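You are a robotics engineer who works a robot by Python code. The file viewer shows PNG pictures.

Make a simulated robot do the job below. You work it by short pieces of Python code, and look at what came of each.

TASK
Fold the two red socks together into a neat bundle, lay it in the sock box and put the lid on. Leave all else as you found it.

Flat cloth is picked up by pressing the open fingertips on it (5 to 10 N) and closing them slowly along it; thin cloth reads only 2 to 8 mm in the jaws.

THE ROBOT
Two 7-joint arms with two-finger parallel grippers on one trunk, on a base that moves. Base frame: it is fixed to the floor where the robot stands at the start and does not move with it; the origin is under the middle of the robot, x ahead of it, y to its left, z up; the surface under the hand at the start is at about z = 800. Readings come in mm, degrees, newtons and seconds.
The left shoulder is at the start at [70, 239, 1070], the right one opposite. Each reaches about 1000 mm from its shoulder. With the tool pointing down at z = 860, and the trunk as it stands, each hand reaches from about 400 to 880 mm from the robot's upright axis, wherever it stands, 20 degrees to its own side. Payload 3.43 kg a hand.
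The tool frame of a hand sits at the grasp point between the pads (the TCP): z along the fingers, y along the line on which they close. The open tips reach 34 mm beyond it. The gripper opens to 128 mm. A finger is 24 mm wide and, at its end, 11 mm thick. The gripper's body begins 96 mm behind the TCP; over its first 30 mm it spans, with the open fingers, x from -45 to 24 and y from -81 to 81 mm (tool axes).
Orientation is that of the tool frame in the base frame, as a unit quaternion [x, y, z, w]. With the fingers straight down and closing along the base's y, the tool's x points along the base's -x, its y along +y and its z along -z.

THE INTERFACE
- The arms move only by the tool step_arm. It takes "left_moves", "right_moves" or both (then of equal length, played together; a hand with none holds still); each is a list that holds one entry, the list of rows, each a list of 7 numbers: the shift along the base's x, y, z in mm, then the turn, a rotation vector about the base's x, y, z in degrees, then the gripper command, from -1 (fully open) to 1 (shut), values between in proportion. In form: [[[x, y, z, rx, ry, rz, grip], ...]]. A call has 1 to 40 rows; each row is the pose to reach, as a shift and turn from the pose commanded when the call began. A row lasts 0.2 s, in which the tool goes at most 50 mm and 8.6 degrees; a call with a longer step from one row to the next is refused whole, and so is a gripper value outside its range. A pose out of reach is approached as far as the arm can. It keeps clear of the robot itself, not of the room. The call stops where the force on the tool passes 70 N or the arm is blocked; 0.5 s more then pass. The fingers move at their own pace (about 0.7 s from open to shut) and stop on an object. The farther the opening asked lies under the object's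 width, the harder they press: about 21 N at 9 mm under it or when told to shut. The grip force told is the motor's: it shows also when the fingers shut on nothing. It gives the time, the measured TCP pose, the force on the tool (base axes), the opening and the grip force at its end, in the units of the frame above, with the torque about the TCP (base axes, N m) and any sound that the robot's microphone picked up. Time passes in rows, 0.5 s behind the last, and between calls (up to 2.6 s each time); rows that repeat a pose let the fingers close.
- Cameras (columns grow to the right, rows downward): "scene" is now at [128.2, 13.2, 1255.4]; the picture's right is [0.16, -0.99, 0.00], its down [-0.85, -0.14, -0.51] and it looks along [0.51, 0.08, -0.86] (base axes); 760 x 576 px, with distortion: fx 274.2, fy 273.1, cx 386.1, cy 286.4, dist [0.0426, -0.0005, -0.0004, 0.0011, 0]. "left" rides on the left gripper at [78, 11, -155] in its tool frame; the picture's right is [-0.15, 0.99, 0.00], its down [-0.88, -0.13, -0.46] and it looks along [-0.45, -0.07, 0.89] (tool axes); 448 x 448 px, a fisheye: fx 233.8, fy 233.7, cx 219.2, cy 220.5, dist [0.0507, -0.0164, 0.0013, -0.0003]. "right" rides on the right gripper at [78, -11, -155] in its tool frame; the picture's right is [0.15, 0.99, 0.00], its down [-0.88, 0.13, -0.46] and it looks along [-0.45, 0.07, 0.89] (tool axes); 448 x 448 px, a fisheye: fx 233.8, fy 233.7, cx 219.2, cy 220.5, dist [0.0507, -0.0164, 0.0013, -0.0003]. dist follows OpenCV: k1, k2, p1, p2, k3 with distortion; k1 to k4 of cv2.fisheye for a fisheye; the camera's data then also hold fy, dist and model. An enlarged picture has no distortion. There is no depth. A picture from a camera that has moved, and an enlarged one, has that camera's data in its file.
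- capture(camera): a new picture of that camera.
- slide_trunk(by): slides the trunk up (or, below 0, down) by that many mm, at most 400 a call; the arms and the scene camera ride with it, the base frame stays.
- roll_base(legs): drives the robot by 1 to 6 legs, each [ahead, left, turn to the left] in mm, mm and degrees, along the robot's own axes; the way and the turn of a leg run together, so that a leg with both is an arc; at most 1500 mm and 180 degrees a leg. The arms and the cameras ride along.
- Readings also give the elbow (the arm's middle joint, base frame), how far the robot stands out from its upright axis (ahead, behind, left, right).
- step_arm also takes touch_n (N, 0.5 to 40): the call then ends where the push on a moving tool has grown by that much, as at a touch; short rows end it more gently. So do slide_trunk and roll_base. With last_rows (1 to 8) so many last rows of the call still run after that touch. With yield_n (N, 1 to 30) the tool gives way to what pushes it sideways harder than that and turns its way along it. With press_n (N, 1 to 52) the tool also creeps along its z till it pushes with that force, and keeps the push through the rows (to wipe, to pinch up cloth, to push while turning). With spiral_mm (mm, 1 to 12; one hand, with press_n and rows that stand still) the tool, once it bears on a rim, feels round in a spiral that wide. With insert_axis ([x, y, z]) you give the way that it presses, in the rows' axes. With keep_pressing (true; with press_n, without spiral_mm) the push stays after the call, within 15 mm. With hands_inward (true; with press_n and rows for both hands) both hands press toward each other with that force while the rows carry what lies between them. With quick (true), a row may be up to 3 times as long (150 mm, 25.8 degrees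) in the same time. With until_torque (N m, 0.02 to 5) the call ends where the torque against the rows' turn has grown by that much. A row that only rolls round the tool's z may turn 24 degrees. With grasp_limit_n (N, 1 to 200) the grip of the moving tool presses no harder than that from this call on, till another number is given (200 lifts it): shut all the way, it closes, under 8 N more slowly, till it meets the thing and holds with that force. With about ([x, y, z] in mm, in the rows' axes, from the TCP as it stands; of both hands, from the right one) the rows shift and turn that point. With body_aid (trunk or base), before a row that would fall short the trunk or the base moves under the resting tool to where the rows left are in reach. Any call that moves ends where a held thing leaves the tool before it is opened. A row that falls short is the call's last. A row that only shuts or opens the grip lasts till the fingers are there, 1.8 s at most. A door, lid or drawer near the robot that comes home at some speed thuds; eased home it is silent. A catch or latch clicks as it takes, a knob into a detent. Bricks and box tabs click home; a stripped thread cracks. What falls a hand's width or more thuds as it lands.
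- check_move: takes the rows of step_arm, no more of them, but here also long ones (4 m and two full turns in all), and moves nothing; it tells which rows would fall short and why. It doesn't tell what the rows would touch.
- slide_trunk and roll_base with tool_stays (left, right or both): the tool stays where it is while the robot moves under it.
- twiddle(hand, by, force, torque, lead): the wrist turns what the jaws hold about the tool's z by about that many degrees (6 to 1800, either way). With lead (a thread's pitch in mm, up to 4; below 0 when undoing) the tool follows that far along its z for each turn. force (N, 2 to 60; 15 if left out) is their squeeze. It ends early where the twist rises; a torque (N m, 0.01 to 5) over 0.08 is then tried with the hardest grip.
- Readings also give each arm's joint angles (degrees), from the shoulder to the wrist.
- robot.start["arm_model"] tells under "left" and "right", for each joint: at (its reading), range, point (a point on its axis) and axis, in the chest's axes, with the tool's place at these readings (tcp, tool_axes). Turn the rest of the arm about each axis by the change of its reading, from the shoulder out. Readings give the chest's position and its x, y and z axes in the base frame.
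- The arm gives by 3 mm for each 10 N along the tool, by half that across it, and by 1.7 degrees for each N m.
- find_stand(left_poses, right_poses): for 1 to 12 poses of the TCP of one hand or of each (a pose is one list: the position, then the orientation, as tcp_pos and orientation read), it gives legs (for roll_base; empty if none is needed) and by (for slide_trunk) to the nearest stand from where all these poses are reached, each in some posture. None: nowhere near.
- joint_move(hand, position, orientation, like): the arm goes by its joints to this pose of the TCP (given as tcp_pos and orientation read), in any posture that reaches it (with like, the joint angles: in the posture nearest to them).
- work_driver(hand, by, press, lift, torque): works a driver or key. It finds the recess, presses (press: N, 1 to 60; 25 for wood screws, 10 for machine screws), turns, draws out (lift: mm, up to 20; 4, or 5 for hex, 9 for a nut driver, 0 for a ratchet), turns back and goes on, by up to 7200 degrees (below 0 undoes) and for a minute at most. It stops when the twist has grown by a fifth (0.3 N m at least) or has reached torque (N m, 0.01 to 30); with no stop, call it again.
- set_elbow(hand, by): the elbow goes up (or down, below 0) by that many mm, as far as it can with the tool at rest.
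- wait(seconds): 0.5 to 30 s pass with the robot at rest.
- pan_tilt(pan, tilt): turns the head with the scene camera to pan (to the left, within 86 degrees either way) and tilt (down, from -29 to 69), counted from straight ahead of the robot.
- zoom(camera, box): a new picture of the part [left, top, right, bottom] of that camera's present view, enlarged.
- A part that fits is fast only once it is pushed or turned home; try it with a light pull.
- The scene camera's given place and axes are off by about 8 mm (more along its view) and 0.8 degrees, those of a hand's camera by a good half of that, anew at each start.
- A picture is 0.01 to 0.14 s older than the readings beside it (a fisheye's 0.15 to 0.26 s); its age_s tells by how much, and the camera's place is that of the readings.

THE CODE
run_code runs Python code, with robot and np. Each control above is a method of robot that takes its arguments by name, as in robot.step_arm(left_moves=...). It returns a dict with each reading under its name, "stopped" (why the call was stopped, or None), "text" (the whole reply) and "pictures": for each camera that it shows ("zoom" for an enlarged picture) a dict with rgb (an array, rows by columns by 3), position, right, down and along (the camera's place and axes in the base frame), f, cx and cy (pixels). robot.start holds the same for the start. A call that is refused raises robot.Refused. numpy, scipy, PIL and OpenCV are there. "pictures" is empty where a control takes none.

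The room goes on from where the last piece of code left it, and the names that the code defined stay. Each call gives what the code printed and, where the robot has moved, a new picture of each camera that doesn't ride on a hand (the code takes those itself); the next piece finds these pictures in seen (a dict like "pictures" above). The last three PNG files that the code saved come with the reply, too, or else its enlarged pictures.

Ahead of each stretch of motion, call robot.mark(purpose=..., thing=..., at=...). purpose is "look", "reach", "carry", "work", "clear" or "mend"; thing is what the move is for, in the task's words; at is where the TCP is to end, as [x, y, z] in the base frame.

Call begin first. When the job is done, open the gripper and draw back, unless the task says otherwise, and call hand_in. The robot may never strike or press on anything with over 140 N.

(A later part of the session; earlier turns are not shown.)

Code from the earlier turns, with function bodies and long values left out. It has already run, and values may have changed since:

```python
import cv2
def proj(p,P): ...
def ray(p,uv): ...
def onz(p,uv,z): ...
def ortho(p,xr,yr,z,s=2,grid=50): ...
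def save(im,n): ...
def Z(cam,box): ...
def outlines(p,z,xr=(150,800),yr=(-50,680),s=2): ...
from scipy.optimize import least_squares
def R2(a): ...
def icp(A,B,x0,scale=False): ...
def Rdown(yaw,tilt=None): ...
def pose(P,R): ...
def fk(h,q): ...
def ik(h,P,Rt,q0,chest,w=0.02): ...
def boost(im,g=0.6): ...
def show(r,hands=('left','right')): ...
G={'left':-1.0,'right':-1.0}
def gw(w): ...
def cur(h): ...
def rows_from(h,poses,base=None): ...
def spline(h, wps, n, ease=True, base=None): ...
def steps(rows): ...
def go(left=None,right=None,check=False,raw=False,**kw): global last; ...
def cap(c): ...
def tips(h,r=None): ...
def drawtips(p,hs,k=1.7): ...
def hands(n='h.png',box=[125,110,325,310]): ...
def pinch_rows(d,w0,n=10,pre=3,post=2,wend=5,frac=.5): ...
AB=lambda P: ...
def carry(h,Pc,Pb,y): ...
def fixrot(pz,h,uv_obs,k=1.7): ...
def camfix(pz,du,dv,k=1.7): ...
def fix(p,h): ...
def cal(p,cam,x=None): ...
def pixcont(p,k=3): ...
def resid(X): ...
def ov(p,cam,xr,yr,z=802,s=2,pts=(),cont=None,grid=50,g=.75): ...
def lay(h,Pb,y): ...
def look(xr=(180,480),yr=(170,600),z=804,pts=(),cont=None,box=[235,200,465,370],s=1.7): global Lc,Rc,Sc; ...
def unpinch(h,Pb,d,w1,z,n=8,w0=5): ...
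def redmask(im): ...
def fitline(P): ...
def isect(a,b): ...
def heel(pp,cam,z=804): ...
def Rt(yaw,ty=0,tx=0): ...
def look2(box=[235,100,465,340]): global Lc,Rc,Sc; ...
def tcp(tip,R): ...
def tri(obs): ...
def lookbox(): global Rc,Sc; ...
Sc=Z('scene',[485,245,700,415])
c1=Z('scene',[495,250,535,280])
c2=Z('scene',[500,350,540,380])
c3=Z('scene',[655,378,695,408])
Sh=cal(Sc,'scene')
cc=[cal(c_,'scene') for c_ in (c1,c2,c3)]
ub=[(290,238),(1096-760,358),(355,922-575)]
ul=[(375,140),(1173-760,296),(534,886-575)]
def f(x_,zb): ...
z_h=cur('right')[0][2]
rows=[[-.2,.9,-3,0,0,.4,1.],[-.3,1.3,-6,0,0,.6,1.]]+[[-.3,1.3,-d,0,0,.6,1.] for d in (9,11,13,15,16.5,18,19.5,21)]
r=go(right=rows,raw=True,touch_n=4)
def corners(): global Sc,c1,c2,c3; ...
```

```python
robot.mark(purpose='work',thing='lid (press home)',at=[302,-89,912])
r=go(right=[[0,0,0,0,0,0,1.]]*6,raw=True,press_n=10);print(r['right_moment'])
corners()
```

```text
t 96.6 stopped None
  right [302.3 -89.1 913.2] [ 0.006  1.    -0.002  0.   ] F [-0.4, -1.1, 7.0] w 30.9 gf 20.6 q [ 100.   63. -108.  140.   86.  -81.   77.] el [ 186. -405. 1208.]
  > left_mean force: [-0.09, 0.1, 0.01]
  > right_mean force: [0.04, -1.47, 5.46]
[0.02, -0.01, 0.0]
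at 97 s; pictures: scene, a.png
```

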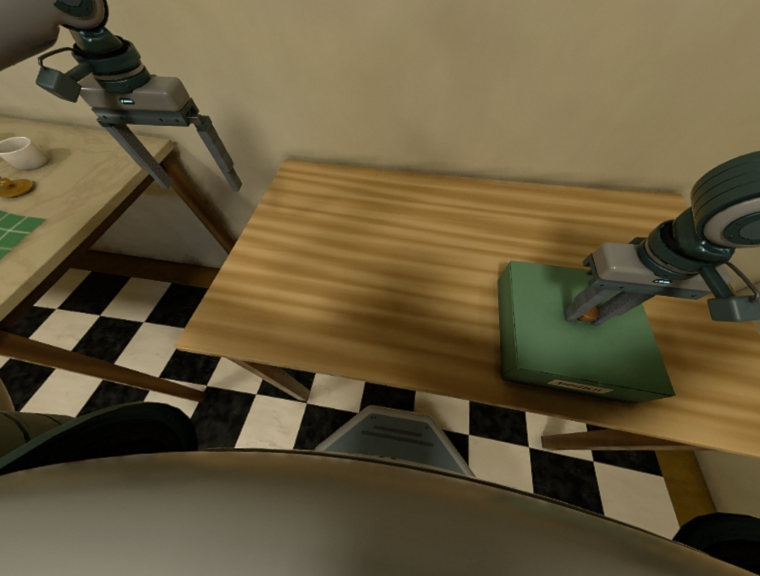

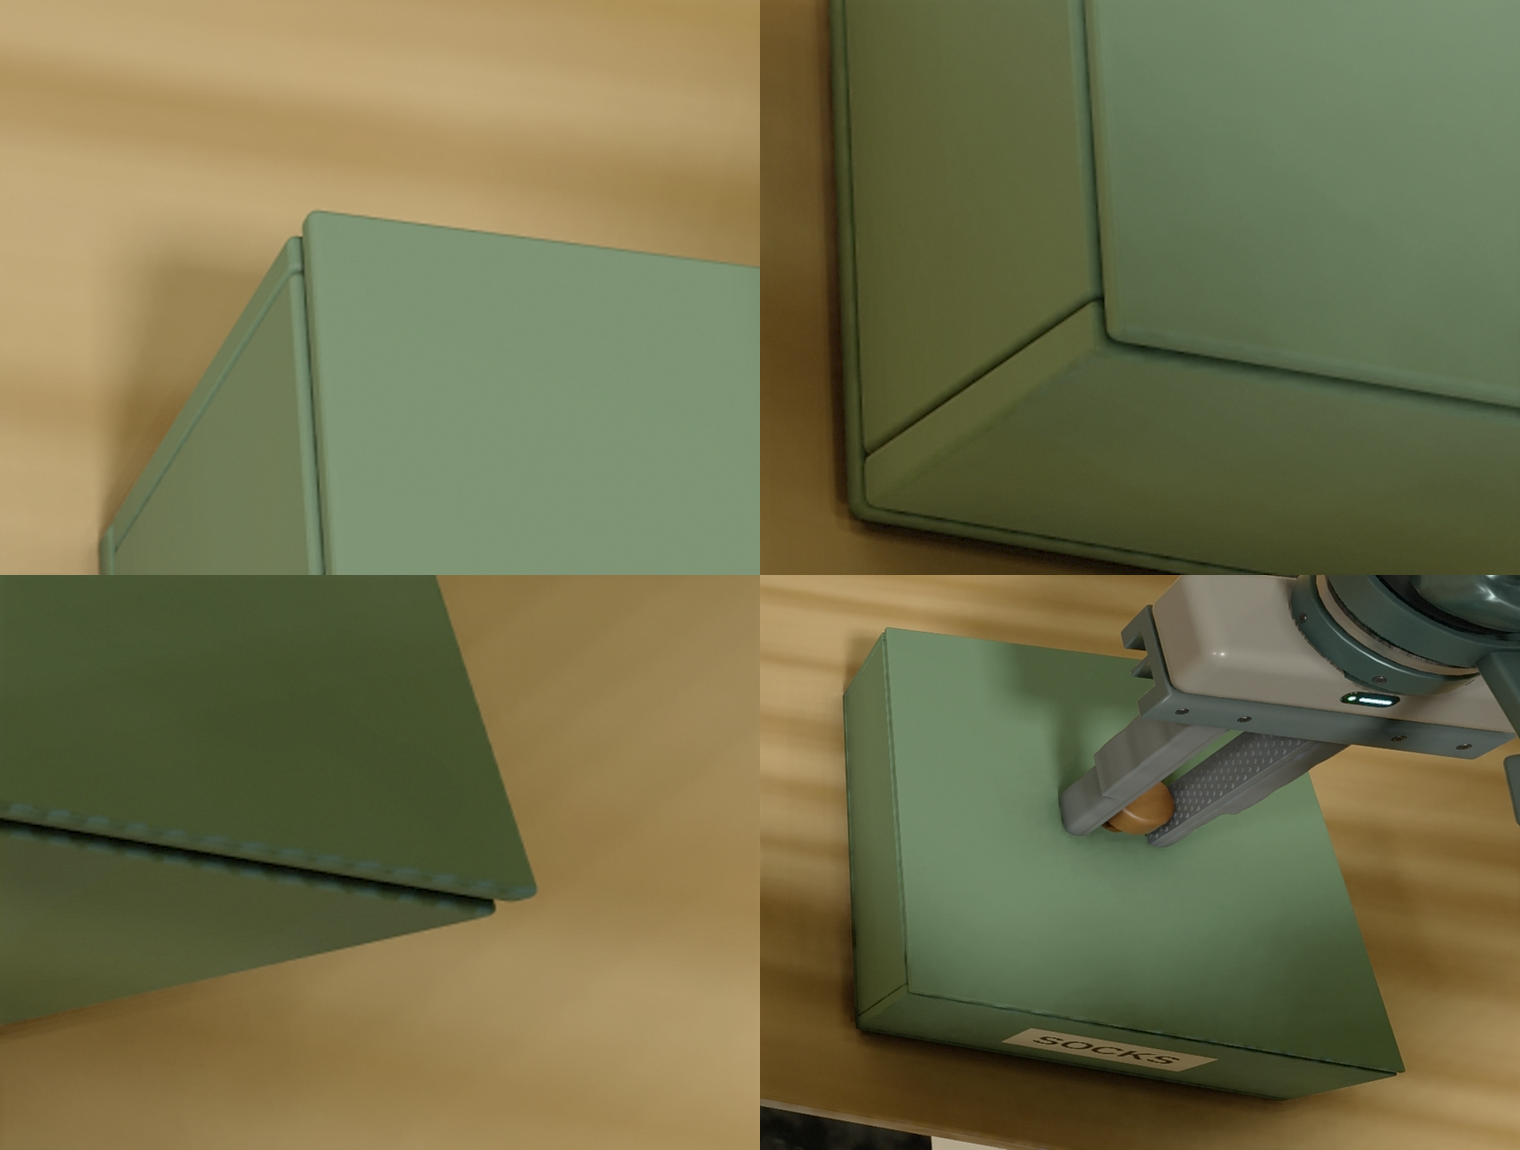

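```python
P0,Ra=cur('right')
robot.mark(purpose='clear',thing='lid',at=[400,-215,1040])
Rp=[(P0+[0,0,1],Ra,gw(40)),(P0+[0,0,2.5],Ra,gw(52)),(P0+[0,0,6],Ra,gw(62))]
G['right']=gw(62)
Rp+=spline('right',[(.42,P0+[4,-4,62],Ra,gw(95)),(1,[420,-230,1040],Rdown(0),-1)],9,base=(Rp[-1][0],Ra))
print(steps(rows_from('right',Rp)))
r=go(right=Rp)
corners()
Rc=cap('right');save(cv2.resize(boost(Rc['rgb'],.8),None,fx=2,fy=2,interpolation=cv2.INTER_CUBIC),'h.png')
a=Z('right',[190,0,440,230]);save(cv2.resize(boost(a['rgb'],.7),None,fx=2,fy=2,interpolation=cv2.INTER_CUBIC),'b.png')
```

```text
(np.float64(47.5), np.float64(0.2))
t 99.8 stopped None
  right [ 417.3 -230.9 1033.9] [0.    1.    0.002 0.   ] F [0.3, 0.5, -1.2] w 127.9 gf 0.1 q [ 110.   70. -100.  111.  100.  -95.   41.] el [ 140. -426. 1236.]
at 100 s; pictures: scene, a.png, h.png, b.png
```

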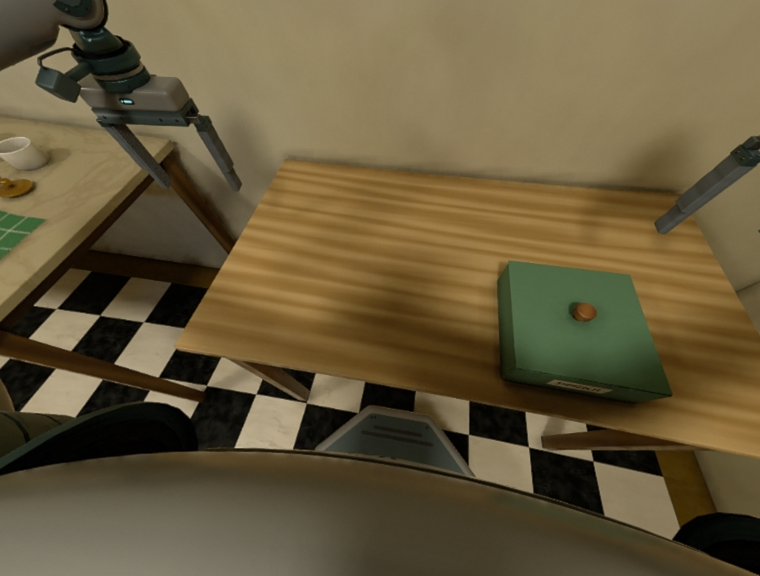

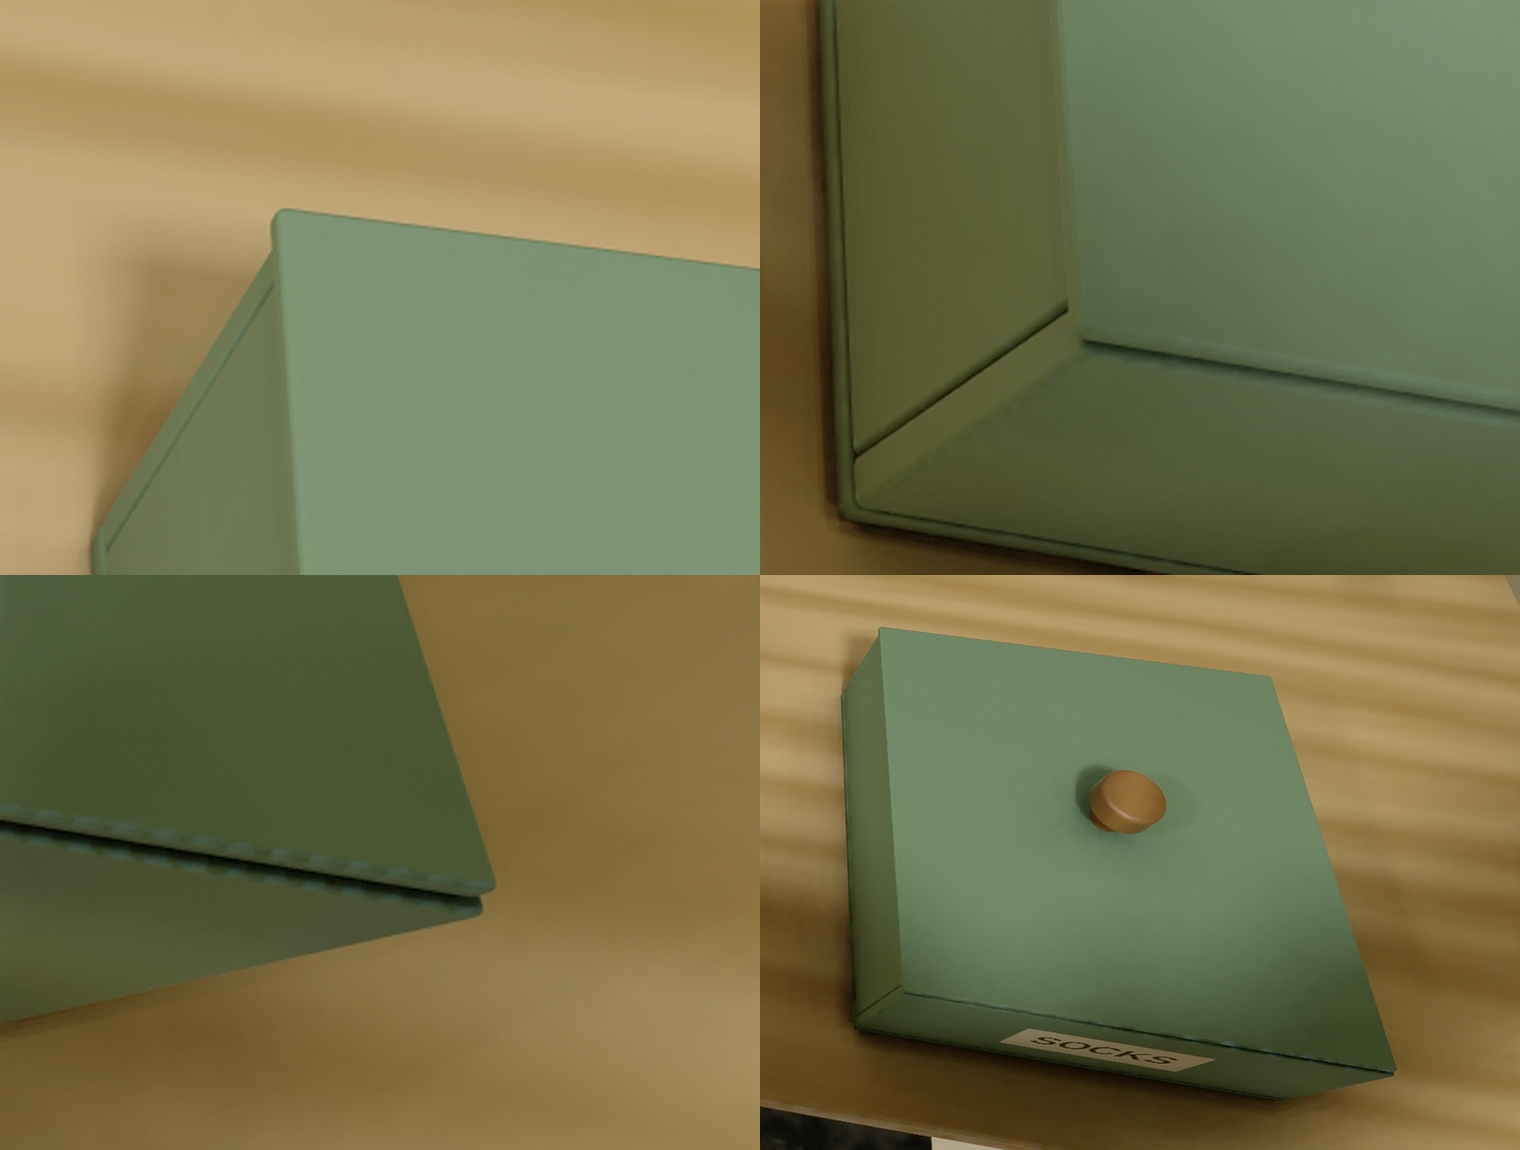

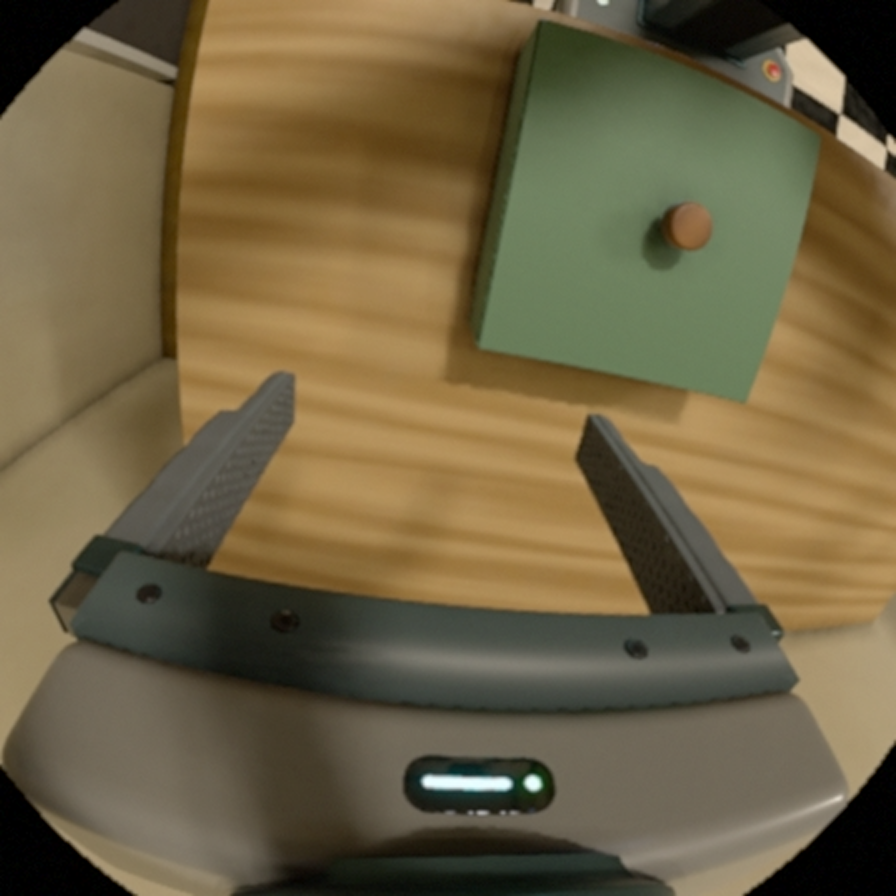

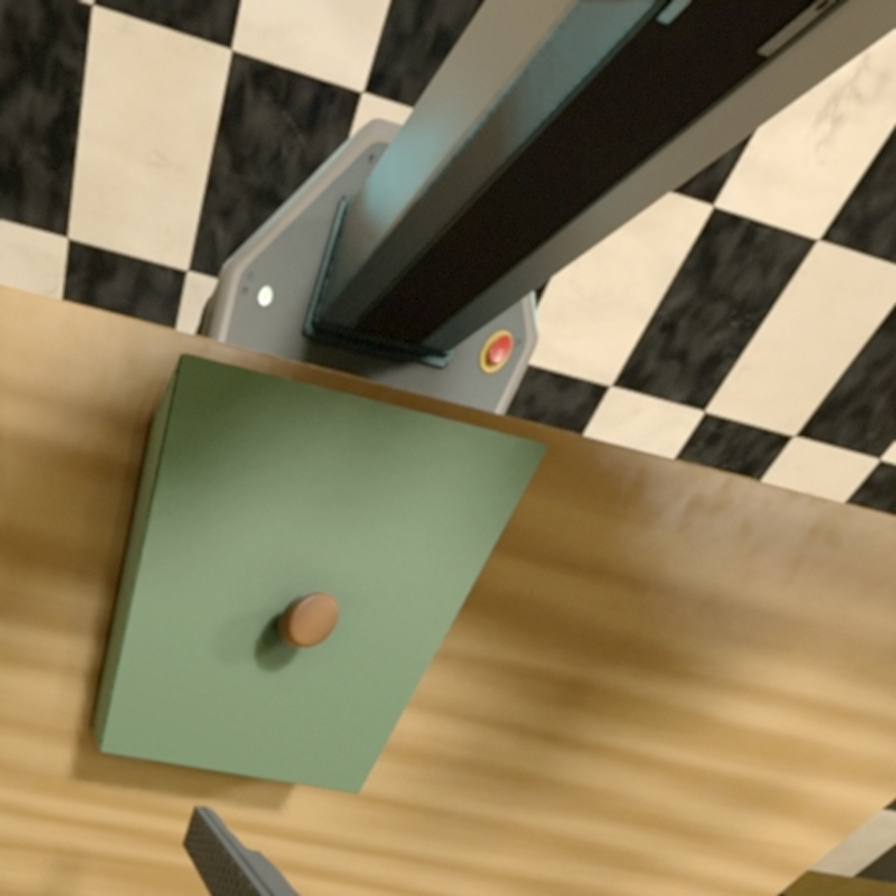

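```python
Sf=cal(Sc,'scene');cc=[cal(c_,'scene') for c_ in (c1,c2,c3)]
Bn=np.array([onz(cc[1],(1085-760,356),873)[0,:2],onz(cc[2],(484,912-575),873)[0,:2]]);print(Bn,np.linalg.norm(Bn[0]-Bn[1]))
for z in (876,877,879,882):
    Ln=np.array([onz(cc[0],(280,208),z)[0,:2],onz(cc[1],(1081-760,335),z)[0,:2],onz(cc[2],(497,887-575),z)[0,:2],onz(Sf,(1272-760,677-575),z)[0,:2]])
    print(z,Ln.round(1).tolist(),np.linalg.norm(Ln-np.roll(Ln,-1,0),axis=1).round(1))
a=Z('right',[215,140,275,200]);b=Z('right',[240,0,300,60])
save(cv2.resize(boost(np.hstack([a['rgb'],b['rgb']]),.6),None,fx=1.6,fy=1.6,interpolation=cv2.INTER_CUBIC),'b.png')
```

```text
[[ 195.8940976    30.05909777]
 [ 192.96873681 -196.31353527]] 226.3915341352925
876 [[424.0, 27.1], [197.0, 31.5], [194.7, -195.7], [420.9, -200.7]] [227.  227.2 226.2 227.9]
877 [[423.2, 27.6], [196.7, 31.9], [194.4, -194.8], [420.1, -199.8]] [226.5 226.8 225.8 227.4]
879 [[421.6, 28.4], [196.1, 32.8], [193.7, -193.0], [418.5, -198.0]] [225.5 225.8 224.8 226.4]
882 [[419.1, 29.7], [195.1, 34.0], [192.7, -190.3], [416.0, -195.3]] [224.1 224.3 223.3 224.9]
at 100 s; pictures: b.png
```

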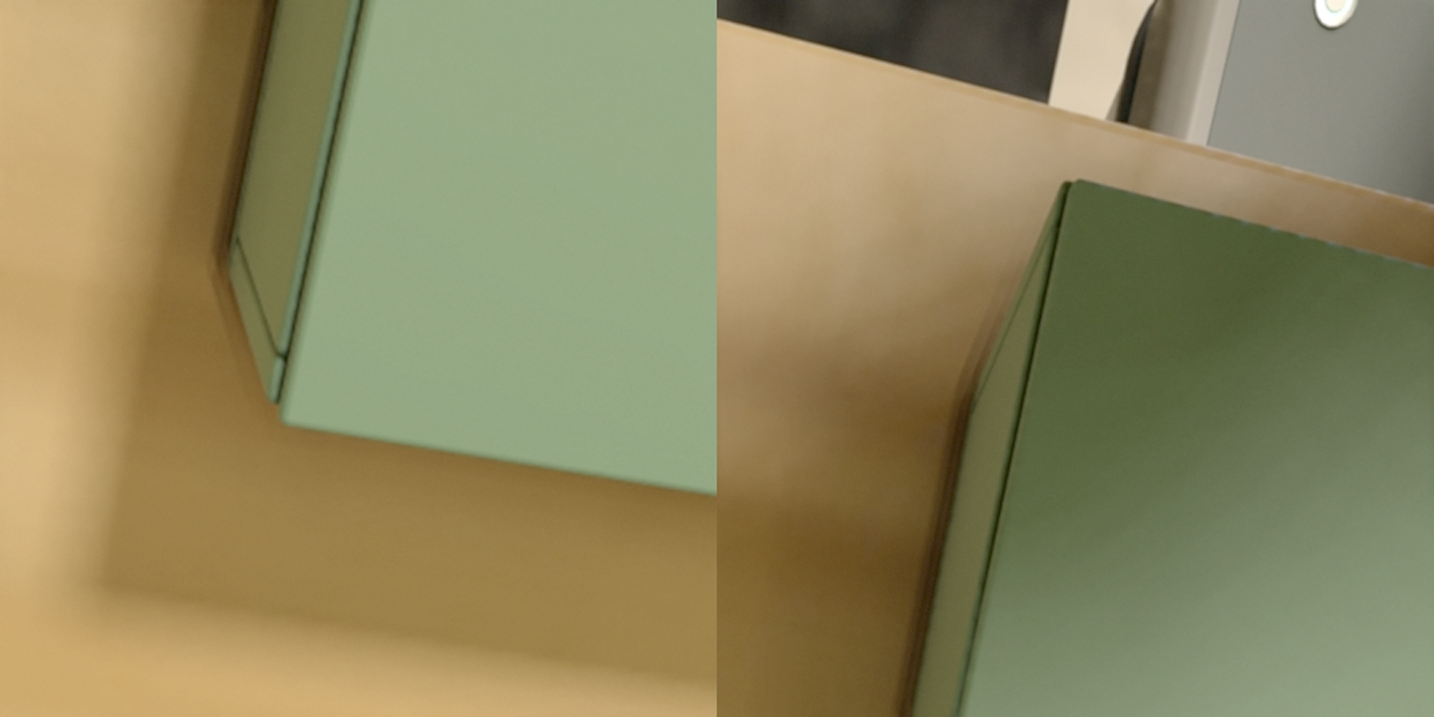

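Request:
hand_in()

```text
Handed in.
```

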